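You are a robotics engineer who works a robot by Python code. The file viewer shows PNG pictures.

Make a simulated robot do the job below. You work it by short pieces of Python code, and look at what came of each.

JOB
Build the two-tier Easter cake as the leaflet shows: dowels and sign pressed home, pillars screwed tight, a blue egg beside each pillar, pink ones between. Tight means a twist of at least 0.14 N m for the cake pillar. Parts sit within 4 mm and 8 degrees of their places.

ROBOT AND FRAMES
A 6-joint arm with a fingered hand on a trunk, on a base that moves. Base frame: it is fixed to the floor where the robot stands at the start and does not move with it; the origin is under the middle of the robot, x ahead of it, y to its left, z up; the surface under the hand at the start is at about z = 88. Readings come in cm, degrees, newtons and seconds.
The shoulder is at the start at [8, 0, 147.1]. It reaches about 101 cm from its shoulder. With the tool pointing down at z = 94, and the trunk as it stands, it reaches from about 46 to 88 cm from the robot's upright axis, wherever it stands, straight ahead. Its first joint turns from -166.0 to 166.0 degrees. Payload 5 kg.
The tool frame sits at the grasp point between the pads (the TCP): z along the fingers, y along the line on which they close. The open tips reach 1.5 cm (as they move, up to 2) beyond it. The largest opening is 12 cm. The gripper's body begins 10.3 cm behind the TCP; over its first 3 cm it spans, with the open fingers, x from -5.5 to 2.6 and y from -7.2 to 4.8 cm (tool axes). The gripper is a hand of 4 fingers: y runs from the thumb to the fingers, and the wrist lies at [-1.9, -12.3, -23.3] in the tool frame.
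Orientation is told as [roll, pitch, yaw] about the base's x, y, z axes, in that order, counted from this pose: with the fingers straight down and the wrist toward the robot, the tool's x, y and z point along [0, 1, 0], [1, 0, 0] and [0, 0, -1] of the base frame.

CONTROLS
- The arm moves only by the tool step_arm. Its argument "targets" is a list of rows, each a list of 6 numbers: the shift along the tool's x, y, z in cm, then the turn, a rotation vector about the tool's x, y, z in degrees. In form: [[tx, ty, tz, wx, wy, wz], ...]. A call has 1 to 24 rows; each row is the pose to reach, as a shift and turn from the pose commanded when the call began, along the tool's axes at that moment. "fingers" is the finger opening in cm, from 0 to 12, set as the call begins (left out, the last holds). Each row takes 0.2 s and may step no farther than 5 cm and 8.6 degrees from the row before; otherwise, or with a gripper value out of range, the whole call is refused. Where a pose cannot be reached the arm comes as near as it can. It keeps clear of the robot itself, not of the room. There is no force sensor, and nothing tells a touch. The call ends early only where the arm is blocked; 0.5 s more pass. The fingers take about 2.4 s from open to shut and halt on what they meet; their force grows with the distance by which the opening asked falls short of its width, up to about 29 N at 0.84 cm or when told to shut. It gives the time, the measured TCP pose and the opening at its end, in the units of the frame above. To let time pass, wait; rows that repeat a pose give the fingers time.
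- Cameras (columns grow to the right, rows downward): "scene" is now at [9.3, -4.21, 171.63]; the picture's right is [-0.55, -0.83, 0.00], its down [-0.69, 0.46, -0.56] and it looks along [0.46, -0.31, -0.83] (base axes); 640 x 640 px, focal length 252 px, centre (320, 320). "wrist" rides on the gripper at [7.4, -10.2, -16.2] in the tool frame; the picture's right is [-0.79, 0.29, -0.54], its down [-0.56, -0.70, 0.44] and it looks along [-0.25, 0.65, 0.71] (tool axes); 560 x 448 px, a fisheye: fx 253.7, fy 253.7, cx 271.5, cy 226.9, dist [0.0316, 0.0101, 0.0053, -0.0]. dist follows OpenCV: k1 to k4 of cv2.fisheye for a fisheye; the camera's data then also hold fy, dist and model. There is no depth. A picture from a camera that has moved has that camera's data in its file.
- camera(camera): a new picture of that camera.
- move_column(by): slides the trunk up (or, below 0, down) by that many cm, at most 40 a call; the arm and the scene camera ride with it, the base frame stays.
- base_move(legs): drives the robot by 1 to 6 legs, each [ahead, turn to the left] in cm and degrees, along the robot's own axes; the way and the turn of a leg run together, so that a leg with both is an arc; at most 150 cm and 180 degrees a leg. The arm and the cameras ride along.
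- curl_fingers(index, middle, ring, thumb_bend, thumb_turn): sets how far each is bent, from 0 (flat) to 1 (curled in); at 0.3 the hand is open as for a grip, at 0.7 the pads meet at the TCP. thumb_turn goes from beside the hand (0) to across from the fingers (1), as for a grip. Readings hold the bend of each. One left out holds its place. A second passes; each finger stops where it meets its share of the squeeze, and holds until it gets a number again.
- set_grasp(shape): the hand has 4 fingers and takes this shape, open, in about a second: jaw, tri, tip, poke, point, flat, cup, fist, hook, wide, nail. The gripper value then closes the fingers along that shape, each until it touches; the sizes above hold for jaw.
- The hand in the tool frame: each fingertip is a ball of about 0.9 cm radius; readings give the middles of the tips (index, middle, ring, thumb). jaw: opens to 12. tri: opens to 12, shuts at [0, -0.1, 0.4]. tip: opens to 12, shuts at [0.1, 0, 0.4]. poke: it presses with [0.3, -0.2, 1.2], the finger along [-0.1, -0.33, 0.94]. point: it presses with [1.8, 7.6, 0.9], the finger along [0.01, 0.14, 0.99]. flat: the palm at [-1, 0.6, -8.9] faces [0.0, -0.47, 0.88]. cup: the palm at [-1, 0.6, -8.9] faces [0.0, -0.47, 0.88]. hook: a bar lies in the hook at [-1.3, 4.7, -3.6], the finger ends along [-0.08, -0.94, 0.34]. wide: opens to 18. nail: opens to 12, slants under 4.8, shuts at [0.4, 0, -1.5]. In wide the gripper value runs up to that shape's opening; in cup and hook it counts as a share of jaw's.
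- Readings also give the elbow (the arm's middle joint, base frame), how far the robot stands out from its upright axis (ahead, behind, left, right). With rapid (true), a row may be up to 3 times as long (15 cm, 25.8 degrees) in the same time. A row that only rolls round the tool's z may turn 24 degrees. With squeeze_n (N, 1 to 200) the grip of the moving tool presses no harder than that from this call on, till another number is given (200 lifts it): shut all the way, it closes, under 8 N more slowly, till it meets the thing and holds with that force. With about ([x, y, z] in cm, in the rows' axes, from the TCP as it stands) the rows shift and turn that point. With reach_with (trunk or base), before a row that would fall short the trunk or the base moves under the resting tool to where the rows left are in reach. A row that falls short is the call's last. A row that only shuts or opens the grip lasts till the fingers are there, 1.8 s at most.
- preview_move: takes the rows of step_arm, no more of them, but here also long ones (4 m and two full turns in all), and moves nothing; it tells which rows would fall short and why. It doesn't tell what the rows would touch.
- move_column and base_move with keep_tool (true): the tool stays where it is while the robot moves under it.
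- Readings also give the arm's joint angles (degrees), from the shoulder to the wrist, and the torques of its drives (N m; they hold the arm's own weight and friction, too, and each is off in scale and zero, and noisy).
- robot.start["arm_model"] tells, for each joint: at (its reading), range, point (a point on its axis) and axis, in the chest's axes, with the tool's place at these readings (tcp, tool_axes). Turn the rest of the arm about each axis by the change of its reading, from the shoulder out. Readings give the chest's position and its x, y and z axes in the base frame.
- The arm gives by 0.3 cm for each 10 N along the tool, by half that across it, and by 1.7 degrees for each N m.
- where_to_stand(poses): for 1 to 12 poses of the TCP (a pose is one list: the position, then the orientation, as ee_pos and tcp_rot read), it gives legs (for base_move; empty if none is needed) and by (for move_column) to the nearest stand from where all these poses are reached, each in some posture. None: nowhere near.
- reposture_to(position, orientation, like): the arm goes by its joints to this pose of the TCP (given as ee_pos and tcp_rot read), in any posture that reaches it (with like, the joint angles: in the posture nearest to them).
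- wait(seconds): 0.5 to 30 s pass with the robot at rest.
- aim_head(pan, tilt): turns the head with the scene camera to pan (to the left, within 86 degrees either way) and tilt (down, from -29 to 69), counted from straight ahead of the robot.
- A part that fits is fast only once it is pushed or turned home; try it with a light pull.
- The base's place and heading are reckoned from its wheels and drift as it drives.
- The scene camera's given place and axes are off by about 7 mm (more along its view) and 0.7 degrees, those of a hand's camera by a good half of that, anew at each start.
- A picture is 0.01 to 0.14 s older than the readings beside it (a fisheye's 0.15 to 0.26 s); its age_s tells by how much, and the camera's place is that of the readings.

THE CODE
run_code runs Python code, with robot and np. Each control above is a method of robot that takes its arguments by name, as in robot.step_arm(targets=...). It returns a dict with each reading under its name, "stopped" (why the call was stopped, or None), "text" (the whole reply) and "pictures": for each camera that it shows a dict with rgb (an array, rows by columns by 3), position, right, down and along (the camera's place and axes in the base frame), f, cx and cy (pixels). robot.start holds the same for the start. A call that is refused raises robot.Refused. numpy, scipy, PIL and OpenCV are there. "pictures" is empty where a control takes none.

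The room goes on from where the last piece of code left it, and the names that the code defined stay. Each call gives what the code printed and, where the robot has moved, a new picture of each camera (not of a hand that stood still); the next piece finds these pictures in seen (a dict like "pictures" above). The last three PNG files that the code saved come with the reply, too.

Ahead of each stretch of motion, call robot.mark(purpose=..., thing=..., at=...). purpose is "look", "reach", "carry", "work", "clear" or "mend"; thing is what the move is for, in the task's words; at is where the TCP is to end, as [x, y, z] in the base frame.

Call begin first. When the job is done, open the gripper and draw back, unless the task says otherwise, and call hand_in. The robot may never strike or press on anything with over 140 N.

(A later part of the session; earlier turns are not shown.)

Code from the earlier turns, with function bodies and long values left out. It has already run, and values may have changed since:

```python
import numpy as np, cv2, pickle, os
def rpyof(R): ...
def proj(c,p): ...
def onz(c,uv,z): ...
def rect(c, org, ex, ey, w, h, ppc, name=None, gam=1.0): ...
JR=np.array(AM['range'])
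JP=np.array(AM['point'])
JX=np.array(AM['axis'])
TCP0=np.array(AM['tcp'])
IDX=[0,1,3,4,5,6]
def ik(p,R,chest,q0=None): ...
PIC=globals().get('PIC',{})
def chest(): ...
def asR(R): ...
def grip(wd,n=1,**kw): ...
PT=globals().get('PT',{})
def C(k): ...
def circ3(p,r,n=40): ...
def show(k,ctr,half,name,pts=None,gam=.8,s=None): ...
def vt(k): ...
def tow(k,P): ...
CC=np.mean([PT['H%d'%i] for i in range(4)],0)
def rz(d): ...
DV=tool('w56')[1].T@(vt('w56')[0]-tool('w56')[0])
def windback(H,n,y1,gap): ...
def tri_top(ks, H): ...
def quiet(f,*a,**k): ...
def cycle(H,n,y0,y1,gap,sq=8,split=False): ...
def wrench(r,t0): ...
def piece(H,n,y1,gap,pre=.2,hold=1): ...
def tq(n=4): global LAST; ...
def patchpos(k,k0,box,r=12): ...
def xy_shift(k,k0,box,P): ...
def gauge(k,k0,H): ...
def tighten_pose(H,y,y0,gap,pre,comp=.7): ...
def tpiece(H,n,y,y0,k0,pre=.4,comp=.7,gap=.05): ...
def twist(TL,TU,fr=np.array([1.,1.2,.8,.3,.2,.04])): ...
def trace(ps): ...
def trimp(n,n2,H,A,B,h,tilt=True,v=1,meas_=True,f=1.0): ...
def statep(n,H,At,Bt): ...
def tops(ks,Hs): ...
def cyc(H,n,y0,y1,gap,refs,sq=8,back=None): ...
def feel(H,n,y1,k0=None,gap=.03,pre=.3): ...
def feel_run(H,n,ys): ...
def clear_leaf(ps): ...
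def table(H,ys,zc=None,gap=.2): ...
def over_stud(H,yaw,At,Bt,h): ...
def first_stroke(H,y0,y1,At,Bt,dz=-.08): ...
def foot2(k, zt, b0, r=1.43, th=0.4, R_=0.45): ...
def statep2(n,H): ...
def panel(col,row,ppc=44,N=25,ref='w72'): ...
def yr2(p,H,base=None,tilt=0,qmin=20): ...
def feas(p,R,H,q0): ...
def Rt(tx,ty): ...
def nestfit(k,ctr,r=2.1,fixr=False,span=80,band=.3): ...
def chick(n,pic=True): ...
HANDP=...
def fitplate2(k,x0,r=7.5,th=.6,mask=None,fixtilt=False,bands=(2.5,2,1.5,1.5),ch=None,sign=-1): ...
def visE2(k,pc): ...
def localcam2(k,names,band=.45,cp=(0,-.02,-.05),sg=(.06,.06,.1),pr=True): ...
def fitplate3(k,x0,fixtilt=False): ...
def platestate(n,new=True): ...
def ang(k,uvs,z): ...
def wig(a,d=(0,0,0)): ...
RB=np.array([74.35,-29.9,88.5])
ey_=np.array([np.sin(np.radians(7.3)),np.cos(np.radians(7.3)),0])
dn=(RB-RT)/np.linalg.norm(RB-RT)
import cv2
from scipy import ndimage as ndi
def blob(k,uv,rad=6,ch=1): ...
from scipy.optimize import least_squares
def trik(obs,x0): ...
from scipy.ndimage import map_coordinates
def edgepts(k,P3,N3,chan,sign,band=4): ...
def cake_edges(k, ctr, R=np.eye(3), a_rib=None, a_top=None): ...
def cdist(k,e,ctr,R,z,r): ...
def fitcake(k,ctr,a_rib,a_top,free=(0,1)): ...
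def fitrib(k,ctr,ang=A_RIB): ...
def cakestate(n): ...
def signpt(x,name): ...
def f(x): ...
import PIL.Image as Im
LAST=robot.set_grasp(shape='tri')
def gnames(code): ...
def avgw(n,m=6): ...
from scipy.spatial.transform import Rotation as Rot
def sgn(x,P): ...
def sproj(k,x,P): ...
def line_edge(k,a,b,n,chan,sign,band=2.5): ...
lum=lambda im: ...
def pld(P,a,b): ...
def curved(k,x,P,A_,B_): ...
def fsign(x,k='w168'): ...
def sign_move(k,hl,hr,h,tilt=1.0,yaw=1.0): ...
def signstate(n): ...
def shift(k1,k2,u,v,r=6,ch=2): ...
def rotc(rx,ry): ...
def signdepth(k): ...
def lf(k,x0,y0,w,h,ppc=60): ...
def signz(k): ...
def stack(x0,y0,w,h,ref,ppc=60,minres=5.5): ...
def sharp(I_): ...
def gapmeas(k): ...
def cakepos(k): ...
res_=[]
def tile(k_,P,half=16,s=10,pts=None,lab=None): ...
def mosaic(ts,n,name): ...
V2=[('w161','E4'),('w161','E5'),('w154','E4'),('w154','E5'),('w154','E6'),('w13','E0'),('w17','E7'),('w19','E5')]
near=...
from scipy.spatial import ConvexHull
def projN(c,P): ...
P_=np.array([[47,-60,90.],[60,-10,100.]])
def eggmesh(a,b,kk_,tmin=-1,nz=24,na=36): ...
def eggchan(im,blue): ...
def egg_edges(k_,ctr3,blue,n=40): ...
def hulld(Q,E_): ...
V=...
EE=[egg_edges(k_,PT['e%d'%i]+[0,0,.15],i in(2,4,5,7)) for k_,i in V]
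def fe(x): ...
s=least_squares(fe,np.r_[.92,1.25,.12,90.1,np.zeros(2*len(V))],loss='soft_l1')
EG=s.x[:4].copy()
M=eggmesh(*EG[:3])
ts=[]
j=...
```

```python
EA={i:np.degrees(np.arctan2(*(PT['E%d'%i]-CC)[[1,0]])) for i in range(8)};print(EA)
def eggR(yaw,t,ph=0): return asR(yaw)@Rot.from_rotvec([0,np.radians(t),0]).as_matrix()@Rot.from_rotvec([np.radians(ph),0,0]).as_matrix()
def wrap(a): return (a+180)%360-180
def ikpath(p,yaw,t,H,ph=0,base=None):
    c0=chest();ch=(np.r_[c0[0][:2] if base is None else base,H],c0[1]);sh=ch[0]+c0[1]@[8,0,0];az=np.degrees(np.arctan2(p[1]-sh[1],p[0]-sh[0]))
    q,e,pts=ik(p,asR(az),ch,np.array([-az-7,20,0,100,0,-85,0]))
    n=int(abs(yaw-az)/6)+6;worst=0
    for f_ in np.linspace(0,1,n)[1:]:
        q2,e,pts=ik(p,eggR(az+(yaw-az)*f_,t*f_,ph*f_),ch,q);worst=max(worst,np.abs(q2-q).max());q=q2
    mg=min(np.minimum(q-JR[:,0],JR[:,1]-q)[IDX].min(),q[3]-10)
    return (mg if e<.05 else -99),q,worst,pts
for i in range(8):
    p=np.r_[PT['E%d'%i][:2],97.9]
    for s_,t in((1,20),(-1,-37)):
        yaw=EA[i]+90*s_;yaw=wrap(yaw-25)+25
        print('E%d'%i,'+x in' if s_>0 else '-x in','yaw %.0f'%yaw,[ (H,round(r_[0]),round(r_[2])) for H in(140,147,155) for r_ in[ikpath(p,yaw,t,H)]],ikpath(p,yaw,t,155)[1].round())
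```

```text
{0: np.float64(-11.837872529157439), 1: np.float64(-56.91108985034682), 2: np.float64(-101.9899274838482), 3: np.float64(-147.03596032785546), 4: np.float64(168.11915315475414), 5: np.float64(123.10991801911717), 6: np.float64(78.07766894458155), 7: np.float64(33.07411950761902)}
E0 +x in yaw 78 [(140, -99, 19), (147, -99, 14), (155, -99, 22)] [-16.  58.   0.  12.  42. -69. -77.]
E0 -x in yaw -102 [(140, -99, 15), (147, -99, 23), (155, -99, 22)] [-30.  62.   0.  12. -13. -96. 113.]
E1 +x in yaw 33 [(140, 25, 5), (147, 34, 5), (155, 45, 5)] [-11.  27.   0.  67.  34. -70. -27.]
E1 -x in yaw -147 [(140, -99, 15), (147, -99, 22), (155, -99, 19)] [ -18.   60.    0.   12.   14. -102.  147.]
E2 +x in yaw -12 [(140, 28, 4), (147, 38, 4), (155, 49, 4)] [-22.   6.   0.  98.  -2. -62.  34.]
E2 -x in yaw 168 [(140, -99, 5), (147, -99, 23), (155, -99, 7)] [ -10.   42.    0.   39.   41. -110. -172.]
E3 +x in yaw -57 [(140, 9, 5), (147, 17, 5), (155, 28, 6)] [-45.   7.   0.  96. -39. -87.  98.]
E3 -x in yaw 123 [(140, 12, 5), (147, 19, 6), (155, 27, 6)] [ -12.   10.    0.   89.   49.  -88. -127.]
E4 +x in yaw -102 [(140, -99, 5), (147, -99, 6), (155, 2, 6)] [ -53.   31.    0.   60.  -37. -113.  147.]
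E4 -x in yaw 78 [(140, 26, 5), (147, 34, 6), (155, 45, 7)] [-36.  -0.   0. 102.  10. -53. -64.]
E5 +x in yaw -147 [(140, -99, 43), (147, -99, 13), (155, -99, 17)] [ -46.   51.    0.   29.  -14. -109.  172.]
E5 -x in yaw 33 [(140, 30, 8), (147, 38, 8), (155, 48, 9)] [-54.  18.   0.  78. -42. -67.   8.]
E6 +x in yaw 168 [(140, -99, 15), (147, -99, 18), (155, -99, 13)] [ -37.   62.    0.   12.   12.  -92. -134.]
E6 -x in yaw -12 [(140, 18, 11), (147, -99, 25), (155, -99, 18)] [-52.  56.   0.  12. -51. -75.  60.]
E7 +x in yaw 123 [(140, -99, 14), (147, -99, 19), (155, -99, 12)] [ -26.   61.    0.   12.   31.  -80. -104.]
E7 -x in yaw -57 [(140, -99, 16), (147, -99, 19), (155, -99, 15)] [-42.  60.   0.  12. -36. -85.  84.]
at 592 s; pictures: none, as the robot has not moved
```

```python
mg,q,w_,pts_=ikpath(np.r_[PT['E1'][:2],97.9],33,20,150);print(np.round(pts_,1));print(HANDP);print(robot.start['arm_model'].keys() if isinstance(robot.start['arm_model'],dict) else type(robot.start['arm_model']))
print(JP,JX,TCP0)
for i in (0,7,6,1,5,3):
    p=np.r_[PT['E%d'%i][:2],97.9]
    for s_,t in((1,17),(-1,-36)):
        out=[]
        for H in(115,120,125,130,135,140,145):
            best=(-99,0)
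            for dl in(-12,0,12):
                yaw=wrap(EA[i]+90*s_-25)+25+dl;r_=ikpath(p,yaw,t,H)
                if r_[0]>best[0]:best=(round(r_[0]),dl)
            out.append((H,)+best)
        print('E%d'%i,s_,out)
```

```text
[[  4.1 -36.7 160.5]
 [  4.1 -36.7 150. ]
 [  9.7 -36.3 139.2]
 [ 26.3 -35.2 115.7]
 [ 37.7 -34.4 114.2]
 [ 60.2 -32.9 119.1]
 [ 62.7 -29.  113.9]]
[[  7.4 -10.2 -16.2]
 [  0.   10.5  -2. ]
 [ -4.   10.5  -2. ]
 [  0.  -10.   -2. ]
 [  2.9   6.   -8. ]
 [ -6.    5.   -8. ]
 [ -5.5  -7.2 -12. ]
 [  2.6  -7.2 -12. ]
 [ -1.9 -12.3 -23.3]]
dict_keys(['at', 'range', 'point', 'axis', 'slides', 'tcp', 'tool_axes'])
[[  7.98   0.02  10.51]
 [  7.99   0.02   0.01]
 [ 14.1   -3.97  -9.79]
 [ 30.95 -14.96 -30.33]
 [ 39.73 -20.68 -25.47]
 [ 53.54 -29.68  -9.28]
 [ 57.75 -29.68 -14.87]] [[ 0.   -0.   -1.  ]
 [-0.55 -0.84  0.  ]
 [ 0.    0.    0.  ]
 [-0.55 -0.84  0.  ]
 [ 0.6  -0.39  0.7 ]
 [-0.32 -0.92 -0.24]
 [ 0.6  -0.   -0.8 ]] [ 65.83 -27.75 -32.58]
E0 1 [(115, 5, 12), (120, 7, -12), (125, 11, 12), (130, 14, -12), (135, 19, -12), (140, 25, -12), (145, 29, -12)]
E0 -1 [(115, -99, 0), (120, -99, 0), (125, -99, 0), (130, -99, 0), (135, -99, 0), (140, -99, 0), (145, -99, 0)]
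E7 1 [(115, -99, 0), (120, -99, 0), (125, -99, 0), (130, -99, 0), (135, -99, 0), (140, -99, 0), (145, -99, 0)]
E7 -1 [(115, -99, 0), (120, -99, 0), (125, -99, 0), (130, -99, 0), (135, -99, 0), (140, -99, 0), (145, -99, 0)]
E6 1 [(115, -99, 0), (120, -99, 0), (125, -99, 0), (130, -99, 0), (135, -99, 0), (140, -99, 0), (145, -99, 0)]
E6 -1 [(115, 4, 12), (120, 6, 12), (125, 9, 12), (130, 13, 12), (135, 17, 12), (140, 21, 12), (145, 27, 12)]
E1 1 [(115, 0, 0), (120, 5, -12), (125, 10, -12), (130, 16, -12), (135, 22, -12), (140, 28, -12), (145, 35, -12)]
E1 -1 [(115, -99, 0), (120, -99, 0), (125, -99, 0), (130, -99, 0), (135, -99, 0), (140, -99, 0), (145, -99, 0)]
E5 1 [(115, -99, 0), (120, -99, 0), (125, -99, 0), (130, -99, 0), (135, -99, 0), (140, -99, 0), (145, -99, 0)]
E5 -1 [(115, 4, 12), (120, 9, 12), (125, 15, 12), (130, 21, 12), (135, 28, 12), (140, 34, 12), (145, 41, 12)]
E3 1 [(115, -99, 0), (120, -99, 0), (125, -99, 0), (130, -99, 0), (135, 5, 12), (140, 12, 12), (145, 19, 12)]
E3 -1 [(115, -99, 0), (120, -99, 0), (125, 1, -12), (130, 7, -12), (135, 12, -12), (140, 18, -12), (145, 24, -12)]
at 592 s; pictures: none, as the robot has not moved
```

```python
print(robot.start['stands out'],LAST['stands out'],robot.start['robot x, y, heading'])
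c=C('s163')
for uv in((100,409),(200,408),(300,407),(400,407),(440,407)): print(uv,onz(c,uv,88.05))
print([k_ for k_ in PIC if k_[0]=='s'][:10])
Im.fromarray(cv2.resize(c['rgb'][370:500,0:480],None,fx=2.6,fy=2.6,interpolation=cv2.INTER_CUBIC)).save('a.png')
Im.fromarray(cv2.resize(robot.start['pictures']['scene']['rgb'],None,fx=1.6,fy=1.6,interpolation=cv2.INTER_CUBIC)).save('b.png')
hd=np.radians(-7.3);b0=chest()[0][:2]
for d_ in(4,6,8,10,12):
    bs=b0+d_*np.array([np.cos(hd),np.sin(hd)]);o_=[]
    for s_,t in((1,17),(-1,-36)):
        for dl in(-12,0,12):
            o_.append([round(ikpath(np.r_[PT['E7'][:2],97.9],wrap(EA[7]+90*s_-25)+25+dl,t,H,base=bs)[0]) for H in(135,145)])
    print(d_,o_)
```

```text
[75.0, 29.6, 33.8, 34.8] [66.2, 29.6, 43.6, 33.8] [-0.07, 0.17, 0.0]
(100, 409) [46.43 39.67 88.05]
(200, 408) [42.11  3.22 88.05]
(300, 407) [ 37.78 -33.22  88.05]
(400, 407) [ 33.11 -69.53  88.05]
(440, 407) [ 31.25 -84.    88.05]
['s1', 's2', 's3', 's6', 's7', 's8', 's11', 's13', 's16', 's17']
4 [[-99, -99], [-99, -99], [-99, -99], [-99, -99], [-99, -99], [-99, -99]]
6 [[-99, -99], [-99, -99], [-99, -99], [-99, -99], [-99, -99], [-99, -99]]
8 [[6, -99], [-99, -99], [-99, -99], [-99, -99], [-99, -99], [-99, -99]]
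10 [[1, 11], [2, -99], [-99, -99], [-99, -99], [-99, -99], [0, -99]]
12 [[-99, 11], [-99, -99], [-99, -99], [-99, -99], [-99, -99], [-99, -99]]
at 592 s; pictures: a.png, b.png
```

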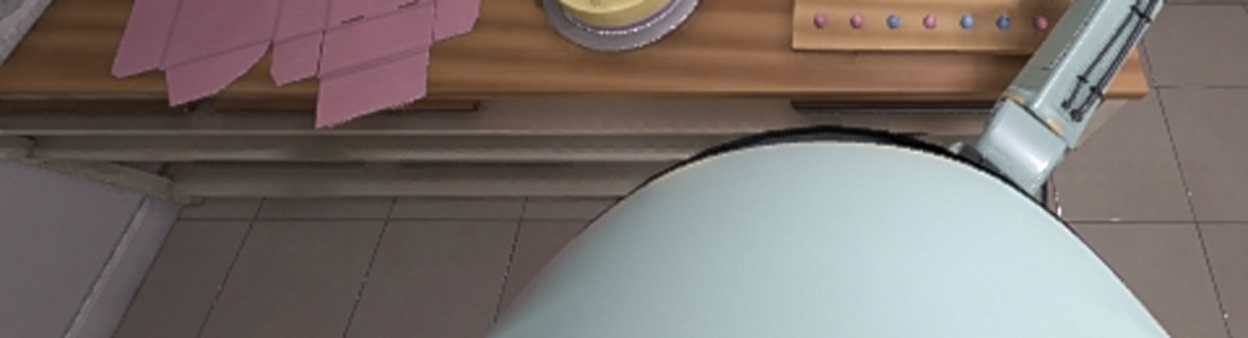

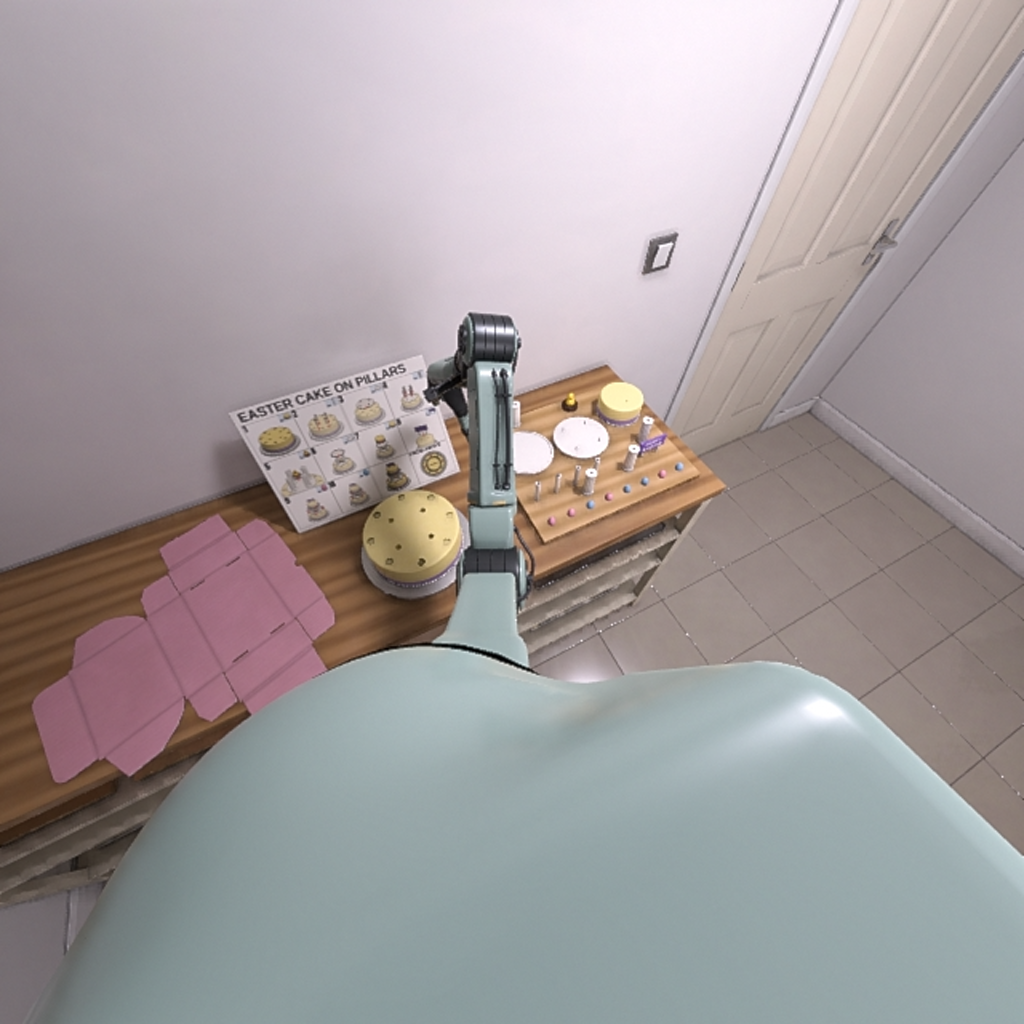

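```python
import time
fw=np.array([np.cos(hd),np.sin(hd)]);lt=np.array([-fw[1],fw[0]])
def bestplace(i,H,bs,dls=(-10,0,10)):
    p=np.r_[PT['E%d'%i][:2],97.9];best=(-99,0,0)
    for s_,t in((1,18),(-1,-36)):
        for dl in dls:
            yaw=wrap(EA[i]+90*s_-15)+15+dl
            if abs(yaw-15)>135:continue
            r_=ikpath(p,yaw,t,H,base=bs)
            if r_[0]-abs(dl)*.2>best[0] and r_[2]<20:best=(round(r_[0]),s_,dl)
    return best
t0_=time.time()
for sl in(0,15,25,35,45):
    for H in(145,153):
        bs=b0+lt*sl+fw*2;print(sl,H,bs.round(),[bestplace(i,H,bs) for i in(0,7,6,1,2,3)]);
print(time.time()-t0_)
```

```text
0 145 [ -2. -36.] [(27, 1, -10), (-99, 0, 0), (23, -1, 10), (33, 1, -10), (33, 1, 0), (22, -1, -10)]
0 153 [ -2. -36.] [(-99, 0, 0), (-99, 0, 0), (23, -1, 10), (45, 1, -10), (43, 1, 0), (32, -1, -10)]
15 145 [  0. -21.] [(15, 1, -10), (10, -1, 10), (21, -1, 10), (25, 1, -10), (28, 1, 0), (19, 1, 0)]
15 153 [  0. -21.] [(27, 1, -10), (-99, 0, 0), (29, -1, 10), (36, 1, -10), (40, 1, 10), (31, 1, 0)]
25 145 [  1. -11.] [(10, 1, -10), (7, -1, 10), (23, -1, 10), (20, 1, -10), (29, 1, 0), (19, 1, -10)]
25 153 [  1. -11.] [(22, 1, -10), (16, -1, 10), (32, -1, 10), (30, 1, -10), (39, 1, 0), (29, 1, -10)]
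35 145 [ 3. -1.] [(7, 1, -10), (9, -1, 10), (28, -1, 10), (17, 1, -10), (29, 1, -10), (17, 1, -10)]
35 153 [ 3. -1.] [(8, 1, -10), (18, -1, 10), (38, -1, 10), (26, 1, -10), (41, 1, -10), (28, 1, -10)]
45 145 [4. 9.] [(12, 1, -10), (15, -1, 10), (32, -1, 10), (15, 1, -10), (27, 1, -10), (21, 1, 0)]
45 153 [4. 9.] [(-99, 0, 0), (23, -1, 10), (43, -1, 10), (25, 1, -10), (38, 1, -10), (31, 1, -10)]
74.87308692932129
at 592 s; pictures: none, as the robot has not moved
```

```python
def handsph(w):
    h=w/2+.9;S=[(.1,h,.42,.9),(.3,h+1.1,-1.4,1.05),(.5,h+1.8,-2.7,1.1),(.75,min(h+2.4,6.5),-4,1.15),(1.1,4.3,-6,1.3),(1.4,3.8,-8,1.5),
       (.1,-h,.35,.9),(.1,-h-.9,-1.6,1.15),(.2,-h-1.8,-4,1.35),(.3,-4.2,-6.5,1.9),(.3,-4.3,-9.5,2.4),
       (-1.15,2.5,-2.35,1.1),(-1.15,3.2,-5,1.15),(-1.15,0.2,-3.4,1.05),(-3.35,2.5,-2.35,1.15),(-3.4,2.9,-3.7,1.15),(-3.45,3.2,-5,1.2),(-3.6,3.4,-6.5,1.3),(-3.35,0.2,-3.4,1.1),(-3.35,-.7,-5.5,1.1),
       (-4.2,3,-8.8,1.8),(-4.2,0,-10.8,1.8),(-4,-3,-12.5,2),(-3.6,-5.2,-13.5,2.2),(.8,0,-11.5,2.1),(.5,-5,-12.5,2.3),(-1.7,-6.5,-16,5),(7.4,-10.2,-16.2,3),(8,-11.8,-18,3),(4,-10,-18.5,2.5),(-1.9,-12.3,-23.3,6)]
    return np.array(S)
def dcyl(P,c,r,z0,z1):
    a=np.hypot(P[:,0]-c[0],P[:,1]-c[1])-r;b=np.maximum(z0-P[:,2],P[:,2]-z1)
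    return np.where((a>0)&(b>0),np.hypot(a,b),np.maximum(a,b))
EGGS={('e%d'%i):np.r_[PT['e%d'%i][:2],89.53] for i in range(8)}
LN=np.cross(ey_,dn);LN*=-np.sign(LN[0])
def obst(P,skip=()):
    D={'base':dcyl(P,CC,10.2,88,96.62),'stud':dcyl(P,CC,7.55,96,97.4),'plate':dcyl(P,CC,7.65,104.9,105.6),'top':dcyl(P,CC,6.2,105,111.5),'sign':dcyl(P,CC,4.2,111,116.8),
       'pill':np.min([dcyl(P,PT['H%d'%i],1.43,97,105) for i in range(4)],0),'tray':P[:,2]-89.53,'leaf':(P-RB)@LN,'wall':89-P[:,0]}
    for n_,c_ in EGGS.items():
        if n_ not in skip: D[n_]=np.minimum(np.linalg.norm(P-c_-[0,0,.45],axis=1)-.97,np.linalg.norm(P-c_-[0,0,1.2],axis=1)-.7)
    return D
EV=np.array([.1,0,.4])
def clearance(ps,w,skip=(),held=False,H=None,q0=None,tips=True,base=None):
    c0=chest();ch=(np.r_[c0[0][:2] if base is None else base,c0[0][2] if H is None else H],c0[1]);q=np.array(LAST['joint angles'] if q0 is None else q0,float);S=handsph(w);best={};mg=99;stp=0
    for j,(p,R) in enumerate(ps):
        q2,e,pts=ik(p,R,ch,q);stp=max(stp,np.abs(q2-q).max() if j else 0);q=q2;mg=min(mg,(min(np.minimum(q-JR[:,0],JR[:,1]-q)[IDX].min(),q[3]-10) if e<.05 else -99))
        P=p+S[:,:3]@R.T;r=S[:,3];arm=np.linspace(pts[3],pts[5],8);P=np.r_[P,arm];r=np.r_[r,[5.5]*8]
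        if held: P=np.r_[P,[p+R@EV-[0,0,.75]]];r=np.r_[r,.97]
        for n_,d_ in obst(P,skip).items():
            d_=d_-r;i=d_.argmin()
            if n_ not in best or d_[i]<best[n_][0]: best[n_]=(round(float(d_[i]),2),j,int(i))
    print('margin %.0f step %.0f'%(mg,stp),q.round(),sorted(best.items(),key=lambda t:t[1][0])[:6]);return q
def eggpose(c3,yaw,t,ph=0):
    R=eggR(yaw,t,ph);return np.array(c3,float)-R@EV,R
HG=1.02
CFG={0:(1,18,-10),1:(1,18,0),2:(1,18,0),3:(-1,-40,-8),4:(-1,-40,0),5:(-1,-40,0),6:(-1,-40,8)}
for i,(s_,t,dl) in list(CFG.items())+[(3,(1,18,5))]:
    yaw=wrap(EA[i]+90*s_-15)+15+dl;c3=PT['E%d'%i].copy();c3[2]=96.62+HG;ro=np.r_[np.cos(np.radians(EA[i])),np.sin(np.radians(EA[i])),0]
    q=ikpath(c3,yaw,t,146)[1];print('E%d yaw %.0f'%(i,yaw),end=' ')
    clearance([eggpose(c3+ro*a_+[0,0,b_],yaw,t) for a_,b_ in((4,4),(2,2.6),(.8,1.9),(0,1.4),(0,.7),(0,0))],2.9,H=146,q0=q)
k='w129';print(PIC[k]['tips']);S=handsph(PIC[k]['tips'][0][1]-PIC[k]['tips'][3][1]-1.8)
cs=[]
for x_,y_,z_,r_ in S[:20]:
    Pc=tow(k,np.array([x_,y_,z_])-DV);d_=Pc-C(k)['position'];d_/=np.linalg.norm(d_);u_=np.cross(d_,[0,0,1]);u_/=np.linalg.norm(u_);v_=np.cross(d_,u_);th=np.linspace(0,6.28,30)[:,None]
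    cs.append(projN(C(k),Pc+r_*(u_*np.cos(th)+v_*np.sin(th))))
show(k,tow(k,[0,0,-2]),90,'a.png',pts=cs)
```

```text
E0 yaw 68 margin -99 step 10 [-15.  68.   0.   2.  43. -71. -69.] [('base', (0.1, 5, 0)), ('stud', (0.29, 5, 6)), ('plate', (1.37, 3, 9)), ('pill', (2.63, 5, 6)), ('top', (2.82, 3, 9)), ('sign', (3.84, 4, 27))]
E1 yaw 33 margin 28 step 2 [-11.  28.   0.  81.  31. -82. -19.] [('base', (0.1, 5, 0)), ('stud', (0.65, 5, 0)), ('plate', (1.71, 5, 5)), ('pill', (2.03, 3, 0)), ('top', (3.13, 5, 5)), ('sign', (5.15, 4, 27))]
E2 yaw -12 margin 29 step 3 [-22.   9.   0. 110.  -3. -79.  33.] [('base', (0.1, 5, 0)), ('stud', (0.64, 5, 0)), ('plate', (1.7, 5, 5)), ('pill', (2.99, 5, 0)), ('top', (3.12, 3, 5)), ('sign', (5.15, 5, 27))]
E3 yaw 115 margin 18 step 4 [ -13.    8.    0.  107.   47.  -90. -112.] [('plate', (0.08, 3, 18)), ('base', (0.1, 5, 0)), ('stud', (0.35, 5, 0)), ('pill', (0.84, 5, 14)), ('top', (1.24, 3, 14)), ('sign', (5.79, 3, 20))]
E4 yaw 78 margin 23 step 4 [-38.   1.   0. 115.   6. -65. -61.] [('base', (0.1, 5, 0)), ('plate', (0.11, 3, 18)), ('stud', (0.67, 5, 0)), ('top', (1.45, 3, 18)), ('pill', (1.89, 5, 14)), ('sign', (6.12, 3, 20))]
E5 yaw 33 margin 31 step 2 [-56.  20.   0.  90. -42. -78.  -2.] [('base', (0.1, 5, 0)), ('plate', (0.1, 3, 18)), ('stud', (0.66, 5, 0)), ('pill', (0.98, 5, 18)), ('top', (1.44, 3, 18)), ('sign', (6.1, 3, 20))]
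E6 yaw -4 margin -99 step 10 [-54.  66.   0.   2. -54. -79.  54.] [('base', (0.1, 5, 0)), ('plate', (0.12, 3, 18)), ('stud', (0.4, 5, 6)), ('top', (1.47, 3, 18)), ('pill', (2.2, 3, 14)), ('sign', (6.38, 3, 20))]
E3 yaw -52 margin 10 step 5 [-44.  10.   0. 109. -37. -98.  83.] [('base', (0.1, 5, 0)), ('stud', (0.47, 5, 0)), ('plate', (1.45, 5, 5)), ('pill', (1.87, 5, 0)), ('top', (2.87, 3, 5)), ('sign', (5.52, 3, 24))]
[[ 0.83  2.98  0.45]
 [-1.44  4.24  0.51]
 [-3.45  2.87  0.02]
 [ 0.61 -2.94  0.39]]
at 592 s; pictures: a.png
```

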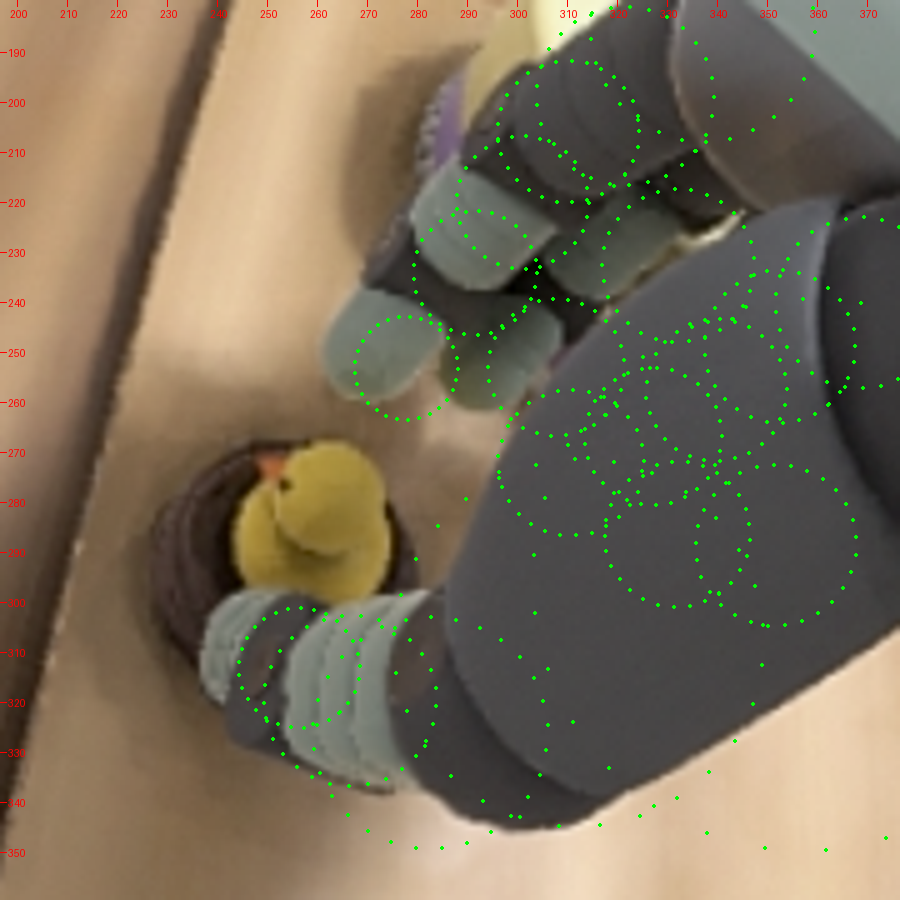

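```python
cands=[]
for k_ in PIC:
    if k_[0]!='w':continue
    c=C(k_);Q=projN(c,np.array([[26,-39,20.],[28,-15,20],[22,-62,20]]));ok=((Q[:,0]>15)&(Q[:,0]<545)&(Q[:,1]>10)&(Q[:,1]<440)&(np.hypot(Q[:,0]-271,Q[:,1]-227)<300))
    if ok[0]: cands.append((k_,int(ok.sum()),Q[0].round()))
print(cands)
print(robot.where_to_stand(poses=[list(np.r_[eggpose(np.r_[PT['E7'][:2],97.64],-47,-44)[0],rpyof(eggR(-47,-44))]),list(np.r_[eggpose(np.r_[PT['E6'][:2],97.64],-4,-44)[0],rpyof(eggR(-4,-44))])])['text'])
```

```text
[('w1', 2, array([ 34., 381.])), ('w2', 3, array([142., 417.])), ('w3', 3, array([149., 424.])), ('w4', 3, array([149., 424.])), ('w5', 3, array([149., 425.])), ('w6', 3, array([146., 419.])), ('w11', 3, array([132., 423.])), ('w12', 3, array([132., 424.])), ('w13', 3, array([207., 437.])), ('w16', 2, array([155., 429.])), ('w17', 2, array([215., 433.])), ('w20', 2, array([ 64., 384.])), ('w21', 3, array([206., 425.])), ('w22', 2, array([221., 437.])), ('w23', 2, array([226., 440.])), ('w24', 2, array([199., 432.])), ('w25', 2, array([203., 436.])), ('w26', 2, array([203., 437.])), ('w27', 2, array([204., 439.])), ('w38', 2, array([ 21., 368.])), ('w47', 3, array([ 67., 342.])), ('w48', 3, array([ 67., 342.])), ('w55', 3, array([259., 333.])), ('w56', 3, array([257., 332.])), ('w57', 2, array([ 19., 292.])), ('w58', 3, array([261., 337.])), ('w59', 2, array([ 19., 291.])), ('w60', 3, array([261., 338.])), ('w61', 2, array([ 18., 293.])), ('w62a', 3, array([261., 338.])), ('w62b', 2, array([ 20., 292.])), ('w63a', 3, array([261., 338.])), ('w63b', 2, array([ 19., 291.])), ('w64', 2, array([ 19., 291.])), ('w670', 3, array([242., 424.])), ('w671', 3, array([262., 339.])), ('w68', 3, array([262., 339.])), ('w69', 3, array([262., 337.])), ('w70', 3, array([249., 404.])),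 ('w71', 3, array([249., 404.])), ('w72', 3, array([256., 387.])), ('w73', 3, array([261., 370.])), ('w74', 3, array([261., 368.])), ('w75', 3, array([252., 369.])), ('w76', 3, array([ 53., 288.])), ('w77', 3, array([ 53., 288.])), ('w78', 2, array([ 35., 289.])), ('w79', 2, array([ 30., 286.])), ('w80', 2, array([ 30., 286.])), ('w81', 2, array([ 31., 285.])), ('w82', 2, array([ 30., 285.])), ('w83', 2, array([ 30., 285.])), ('w84', 3, array([238., 301.])), ('w85a', 3, array([238., 301.])), ('w85b', 2, array([ 45., 271.])), ('w86a', 3, array([242., 301.])), ('w86b', 2, array([ 44., 270.])), ('w87a', 3, array([242., 300.])), ('w87b', 2, array([ 45., 271.])), ('w88a', 3, array([242., 300.])), ('w88b', 2, array([ 44., 270.])), ('w89_0', 2, array([ 36., 406.])), ('w89_4', 2, array([217., 435.])), ('w89_5', 3, array([243., 401.])), ('w90', 3, array([250., 380.])), ('w91', 3, array([252., 367.])), ('w92', 3, array([253., 366.])), ('w95', 2, array([ 45., 281.])), ('w96', 2, array([ 45., 281.])), ('w97', 2, array([ 46., 281.])), ('w98', 2, array([ 45., 281.])), ('w99', 2, array([ 44., 280.])), ('w100a', 3, array([246., 323.])), ('w100b', 2, array([ 49., 270.])), ('w101a', 3, array([245., 316.])), ('w101b', 2, array([ 49., 271.])), ('w102a', 3, array([245., 314.])), ('w102b', 2, array([ 49., 272.])), ('w103a', 3, array([246., 314.])), ('w103b', 2, array([ 47., 270.])), ('w104_0', 3, array([209., 438.])), ('w104_1', 3, array([243., 398.])), ('w104_2', 3, array([251., 362.])), ('w105', 3, array([249., 328.])), ('w106', 3, array([248., 326.])), ('w110', 2, array([ 35., 344.])), ('w111', 2, array([ 35., 344.])), ('w112', 2, array([ 35., 344.])), ('w113', 2, array([ 35., 344.])), ('w114', 2, array([ 34., 344.])), ('w115', 2, array([ 34., 344.])), ('w116a', 3, array([236., 359.])), ('w116b',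 2, array([ 53., 285.])), ('w117a', 3, array([240., 360.])), ('w117b', 2, array([ 53., 285.])), ('w118a', 3, array([241., 358.])), ('w118b', 2, array([ 53., 285.])), ('w119a', 3, array([241., 359.])), ('w119b', 2, array([ 54., 286.])), ('w120a', 3, array([241., 358.])), ('w120b', 2, array([ 53., 284.])), ('w121_1', 3, array([222., 411.])), ('w122', 3, array([235., 386.])), ('w123', 3, array([236., 385.])), ('w128', 2, array([322., 438.])), ('w129', 2, array([327., 439.])), ('w130', 2, array([328., 439.])), ('w131', 2, array([311., 435.])), ('w132', 2, array([311., 435.])), ('w133', 2, array([ 91., 417.])), ('w134', 2, array([ 91., 417.])), ('w135', 2, array([ 85., 420.])), ('w136', 2, array([ 85., 420.])), ('w137', 2, array([ 84., 420.])), ('w138', 2, array([ 83., 420.])), ('w139', 2, array([ 90., 417.])), ('w140', 2, array([ 90., 418.])), ('w163', 2, array([ 17., 361.])), ('w164', 2, array([ 16., 362.])), ('w167', 2, array([190., 433.])), ('w168', 2, array([190., 433.])), ('w169', 2, array([194., 440.])), ('w170', 2, array([195., 440.])), ('w177', 2, array([195., 440.]))]
legs: [[0.0, 80.5], [45.62, 0.0], [0.0, -80.5]]
by: -20.0
at 592 s; pictures: scene, wrist
```

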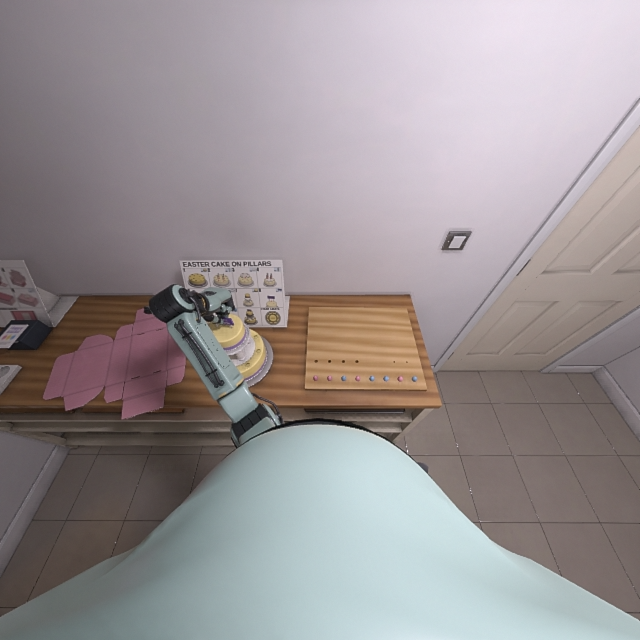

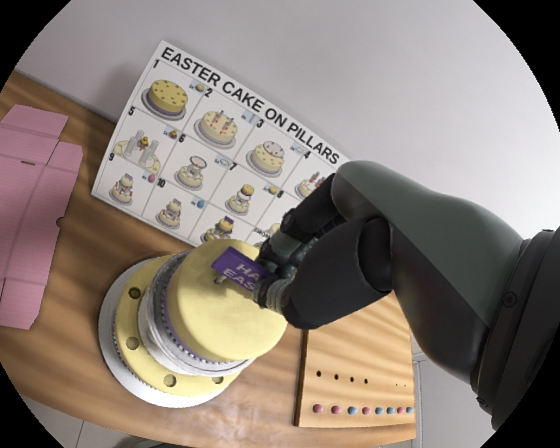

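```python
ts=[]
for k_ in('w76','w47','w163','w85b'):
    t=rect(C(k_),np.array([60,25,25.]),np.array([0,-1.,0]),np.array([-1.,0,0]),120,110,5).copy()
    for P in np.r_[circ3(np.r_[b0,25],33.8,90),[np.r_[b0,25]]]:
        cv2.circle(t,(int((25-P[1])*5),int((60-P[0])*5)),1,(255,0,0),-1)
    ts.append(t)
mosaic(ts,2,'a.png')
mosaic([C(k_)['rgb'] for k_ in('w76','w47','w163','w85b')],2,'b.png')
```

```text
at 592 s; pictures: a.png, b.png
```

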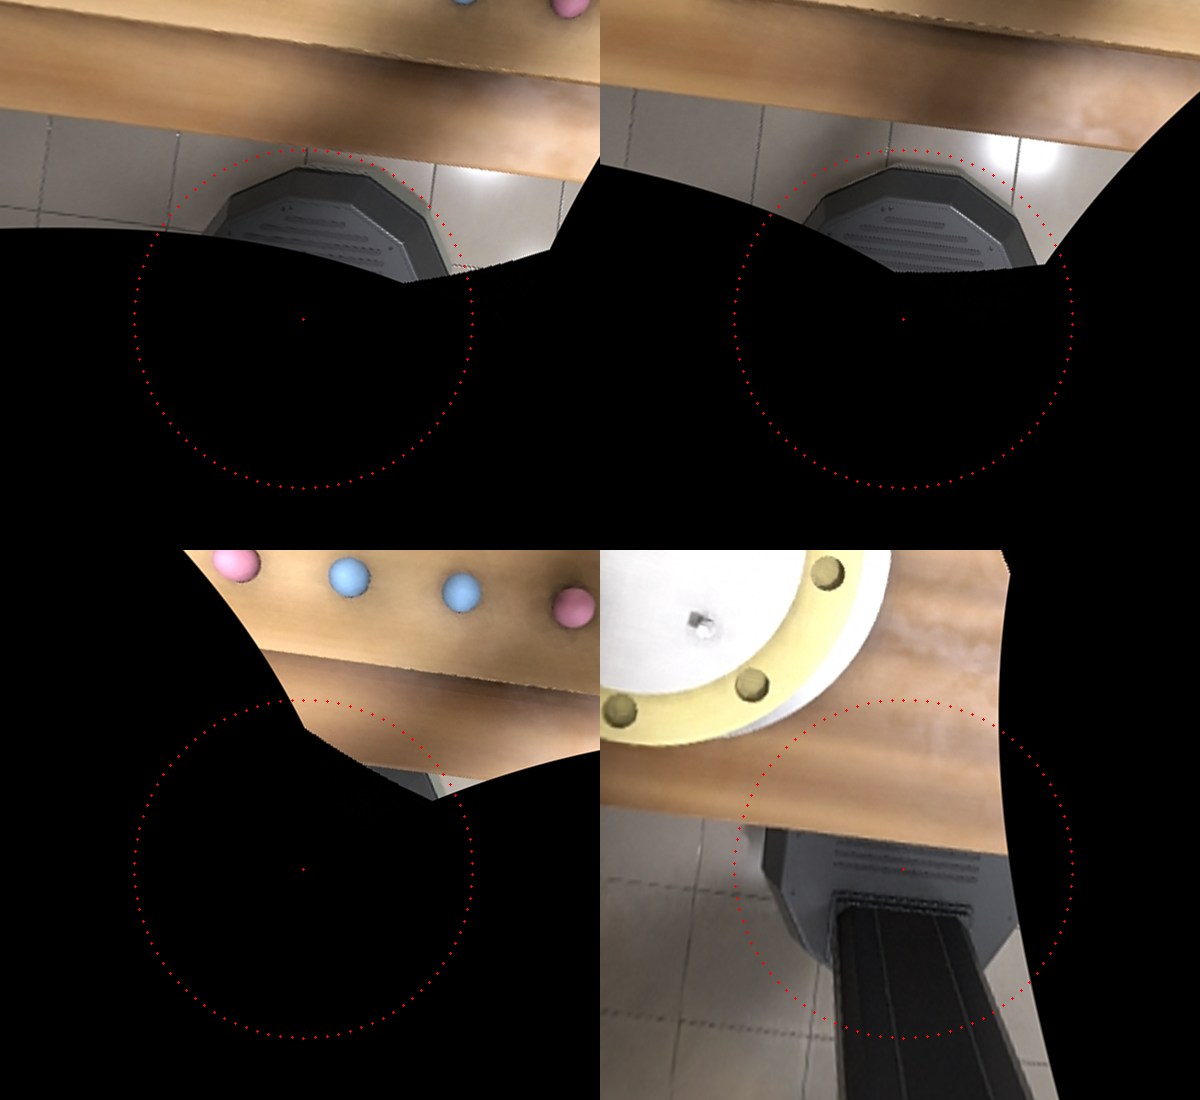

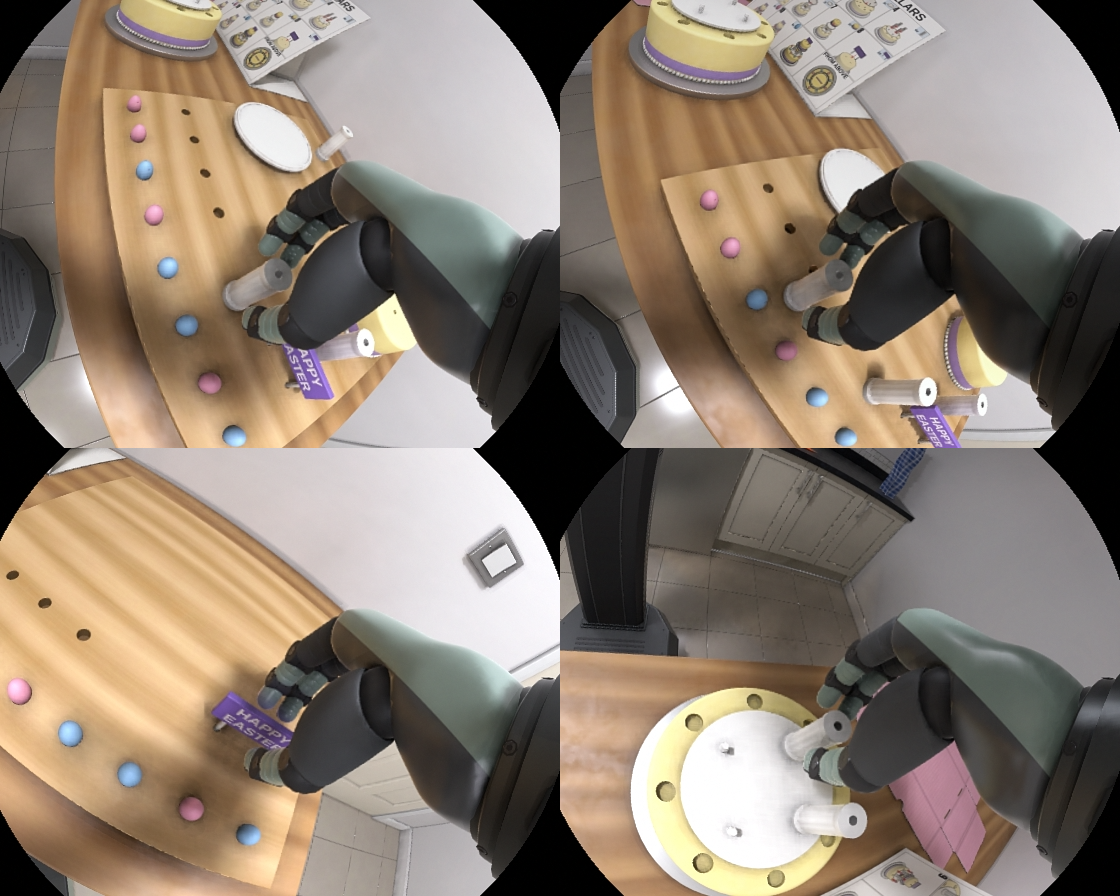

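```python
def reach(p,R,H,bs,seed,hdg=-7.3):
    ch=(np.r_[bs,H],rz(hdg));q,e,pts=ik(p,R,ch,np.array(seed,float))
    return (min(np.minimum(q-JR[:,0],JR[:,1]-q)[IDX].min(),q[3]-5) if e<.05 else -99),q
def seat(i,s_,t,dl,out=0,up=0):
    yaw=wrap(EA[i]+90*s_-15)+15+dl;c3=PT['E%d'%i].copy();c3[2]=96.62+HG+up;c3[:2]+=out*np.array([np.cos(np.radians(EA[i])),np.sin(np.radians(EA[i]))]);return eggpose(c3,yaw,t)
CF={0:(1,15,-12),7:(-1,-43,12),6:(-1,-44,8),1:(1,18,-5)}
SEED={0:[5,45,0,45,50,-85,-80],7:[-15,45,0,45,-45,-90,70],6:[-30,25,0,75,-45,-80,30],1:[15,30,0,70,45,-85,-50]}
t0_=time.time()
for f_ in(0,4.5):
  for sl in(15,25,35,45):
    bs=b0+lt*sl+fw*f_
    print(f_,sl,[(H,[int(min(reach(*seat(i,*CF[i],o_,u_),H,bs,SEED[i])[0] for o_,u_ in((0,0),(1.2,2)))) for i in CF]) for H in(140,145,150,155)])
print(time.time()-t0_)
```

```text
0 15 [(140, [12, -99, 14, 16]), (145, [18, -99, 19, 22]), (150, [24, -99, 23, 28]), (155, [21, -99, 28, 34])]
0 25 [(140, [7, 4, 16, 12]), (145, [13, 9, 21, 17]), (150, [19, -99, 25, 23]), (155, [18, -99, 30, 29])]
0 35 [(140, [4, 6, 20, 9]), (145, [11, 10, 25, 15]), (150, [19, 15, 31, 20]), (155, [-99, 22, 36, 27])]
0 45 [(140, [6, 10, 26, 9]), (145, [-99, 14, 32, 14]), (150, [-99, 19, 38, 20]), (155, [-99, 25, 43, 28])]
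4.5 15 [(140, [7, 0, 10, 12]), (145, [12, 8, 14, 18]), (150, [18, -99, 19, 25]), (155, [24, -99, 23, 31])]
4.5 25 [(140, [1, -99, 12, 8]), (145, [6, 2, 17, 14]), (150, [12, 8, 21, 19]), (155, [19, 15, 26, 26])]
4.5 35 [(140, [-99, 1, 17, 5]), (145, [3, 5, 22, 10]), (150, [9, 10, 27, 16]), (155, [16, 15, 32, 22])]
4.5 45 [(140, [-99, 7, 23, 4]), (145, [3, 11, 30, 9]), (150, [10, 15, 36, 15]), (155, [-99, 20, 41, 21])]
5.230107069015503
at 592 s; pictures: none, as the robot has not moved
```

```python
HT=LAST['chest position'][2];print(HT)
for sl,f_ in((26,3.5),(30,3.5)):
    bs=b0+lt*sl+fw*f_;print('stand',bs)
    for i,cf in list(CF.items())+[(0,(1,17,-8)),(7,(-1,-45,8)),(2,(1,18,0)),(3,(1,18,0)),(3,(-1,-45,-8)),(4,(-1,-45,0)),(5,(-1,-45,0)),(6,(-1,-45,0))]:
        p,R=seat(i,*cf);yaw=wrap(EA[i]+90*cf[0]-15)+15+cf[2]
        q=SEED[i] if i in SEED else ikpath(p,yaw,cf[1],HT,base=bs)[1]
        print('  E%d'%i,cf,round(yaw),[int(reach(*seat(i,*cf,o_,u_),HT,bs,q)[0]) for o_,u_ in((0,0),(1.2,2),(3,3.5))],reach(p,R,HT,bs,q)[1].round())
    for e_,t in(('e7',-45),('e6',-45),('e5',-45),('e5',18),('e4',18),('e0',-45),('e0',15)):
        c3=np.r_[PT[e_][:2],89.53+HG];out=[];q=np.array([50,40,0,50,0,-60,0.])
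        for yaw in(-60,-45,-30,-15,0,15,30,45):
            m_,q2=reach(*eggpose(c3,yaw,t),HT,bs,[50,35,0,60,0,-55,-yaw-50]);out.append(int(m_))
        print('  ',e_,t,out)
```

```text
155.25
stand [  2.96 -10.43]
  E0 (1, 15, -12) 66 [22, 20, 21] [  7.  39.   0.  46.  39. -93. -76.]
  E7 (-1, -43, 12) -45 [19, 18, -99] [-30.  46.   0.  26. -50. -95.  58.]
  E6 (-1, -44, 8) -4 [30, 28, 26] [-39.  13.   0.  82. -54. -84.  21.]
  E1 (1, 18, -5) 28 [29, 26, 25] [ 16.  20.   0.  78.  39. -86. -44.]
  E0 (1, 17, -8) 70 [22, 21, 22] [  7.  44.   0.  37.  39. -93. -81.]
  E7 (-1, -45, 8) -49 [-99, -99, -99] [-30.  53.   0.  12. -49. -93.  65.]
  E2 (1, 18, 0) -12 [40, 37, 36] [ 16.  -2.   0. 107.  22. -71.  -6.]
  E3 (1, 18, 0) -57 [28, 24, 20] [-10. -14.   0. 119. -25. -72.  67.]
  E3 (-1, -45, -8) 115 [8, 5, 1] [  26.    2.    0.   96.   56. -107. -150.]
  E4 (-1, -45, 0) 78 [30, 26, 21] [   8.  -20.    0.  117.   45.  -63. -118.]
  E5 (-1, -45, 0) 33 [36, 33, 31] [-36. -12.   0. 110. -38. -57. -11.]
  E6 (-1, -45, 0) -12 [25, 22, 20] [-40.  18.   0.  76. -56. -90.  27.]
   e7 -45 [-99, 27, 41, 45, 43, 31, -99, -99]
   e6 -45 [24, 45, 54, 58, 57, 42, 24, -99]
   e5 -45 [41, 55, 64, 68, 68, 50, 32, 16]
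   e5 18 [57, 47, 30, -99, -99, -99, -99, -99]
   e4 18 [60, 54, 48, 34, -99, -99, -99, -99]
   e0 -45 [28, 39, 52, 50, 46, 45, 47, 39]
   e0 15 [44, 47, 49, 41, 32, 25, 18, 13]
stand [ 3.46 -6.46]
  E0 (1, 15, -12) 66 [20, 19, 21] [ 11.  41.   0.  43.  38. -94. -80.]
  E7 (-1, -43, 12) -45 [17, 16, 16] [-27.  40.   0.  40. -52. -97.  51.]
  E6 (-1, -44, 8) -4 [33, 30, 28] [-36.  10.   0.  87. -53. -82.  17.]
  E1 (1, 18, -5) 28 [27, 25, 23] [ 20.  22.   0.  75.  40. -88. -48.]
  E0 (1, 17, -8) 70 [21, 20, 13] [ 10.  46.   0.  33.  38. -93. -85.]
  E7 (-1, -45, 8) -49 [19, 17, -99] [-27.  47.   0.  24. -51. -96.  59.]
  E2 (1, 18, 0) -12 [42, 38, 35] [ 21.   0.   0. 105.  25. -73. -11.]
  E3 (1, 18, 0) -57 [27, 23, 20] [ -2. -15.   0. 119. -20. -69.  59.]
  E3 (-1, -45, -8) 115 [4, 1, -99] [  31.    5.    0.   93.   56. -111. -154.]
  E4 (-1, -45, 0) 78 [31, 26, 22] [  17.  -18.    0.  116.   49.  -69. -124.]
  E5 (-1, -45, 0) 33 [34, 30, 28] [-29. -15.   0. 113. -34. -52. -17.]
  E6 (-1, -45, 0) -12 [27, 24, 22] [-36.  14.   0.  81. -55. -88.  23.]
   e7 -45 [-99, -99, 24, 30, 25, -99, -99, -99]
   e6 -45 [-99, 33, 45, 49, 47, 35, 6, -99]
   e5 -45 [30, 48, 57, 61, 60, 45, 27, 6]
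   e5 18 [46, 31, -99, -99, -99, -99, -99, -99]
   e4 18 [60, 51, 36, -99, -99, -99, -99, -99]
   e0 -45 [32, 44, 57, 51, 48, 48, 50, 36]
   e0 15 [48, 51, 48, 39, 31, 25, 19, 15]
at 592 s; pictures: none, as the robot has not moved
```

```python
c=C('s163')
for uv in((66,456),(30,510),(0,550)): print('left wall foot',onz(c,uv,0))
print('box',onz(c,(38,333),88),onz(c,(5,372),88))
robot.mark(purpose="clear",thing="sign",at=[60.3,-11.1,122.5])
grip(3.0,1)
print(LAST['fingertips'])
k=avgw('180',3);localcam2(k,['E4','E5','E6']);print(cakepos(k))
show(k,tow(k,[.5,-.4,3]),60,'a.png',gam=1)
```

```text
left wall foot [ 55.04 122.5    0.  ]
left wall foot [ 28.02 129.89   0.  ]
left wall foot [ 11.57 136.24   0.  ]
box [85.78 80.96 88.  ] [67.02 83.85 88.  ]
t 593.0 pos [60.39, -11.12, 115.97] rot [0.2, -2.2, -17.0] w 3.08 q [-39.6, 27.4, 0.0, 101.1, -29.0, -99.3, 37.3] stop None
[[1.07, 2.37, 0.45], [-1.1, 2.38, 0.43], [-3.28, -0.85, -6.64], [-0.06, -2.5, 0.27]]
w180 hollows 3 cake [-0.    0.01  0.  ] dp [ 0.   -0.07  0.06 -0.03 -0.01 -0.04] rms 0.10
(array([ 60.45, -10.71, 111.48]), np.float64(0.14))
at 593 s; pictures: scene, wrist, a.png
```

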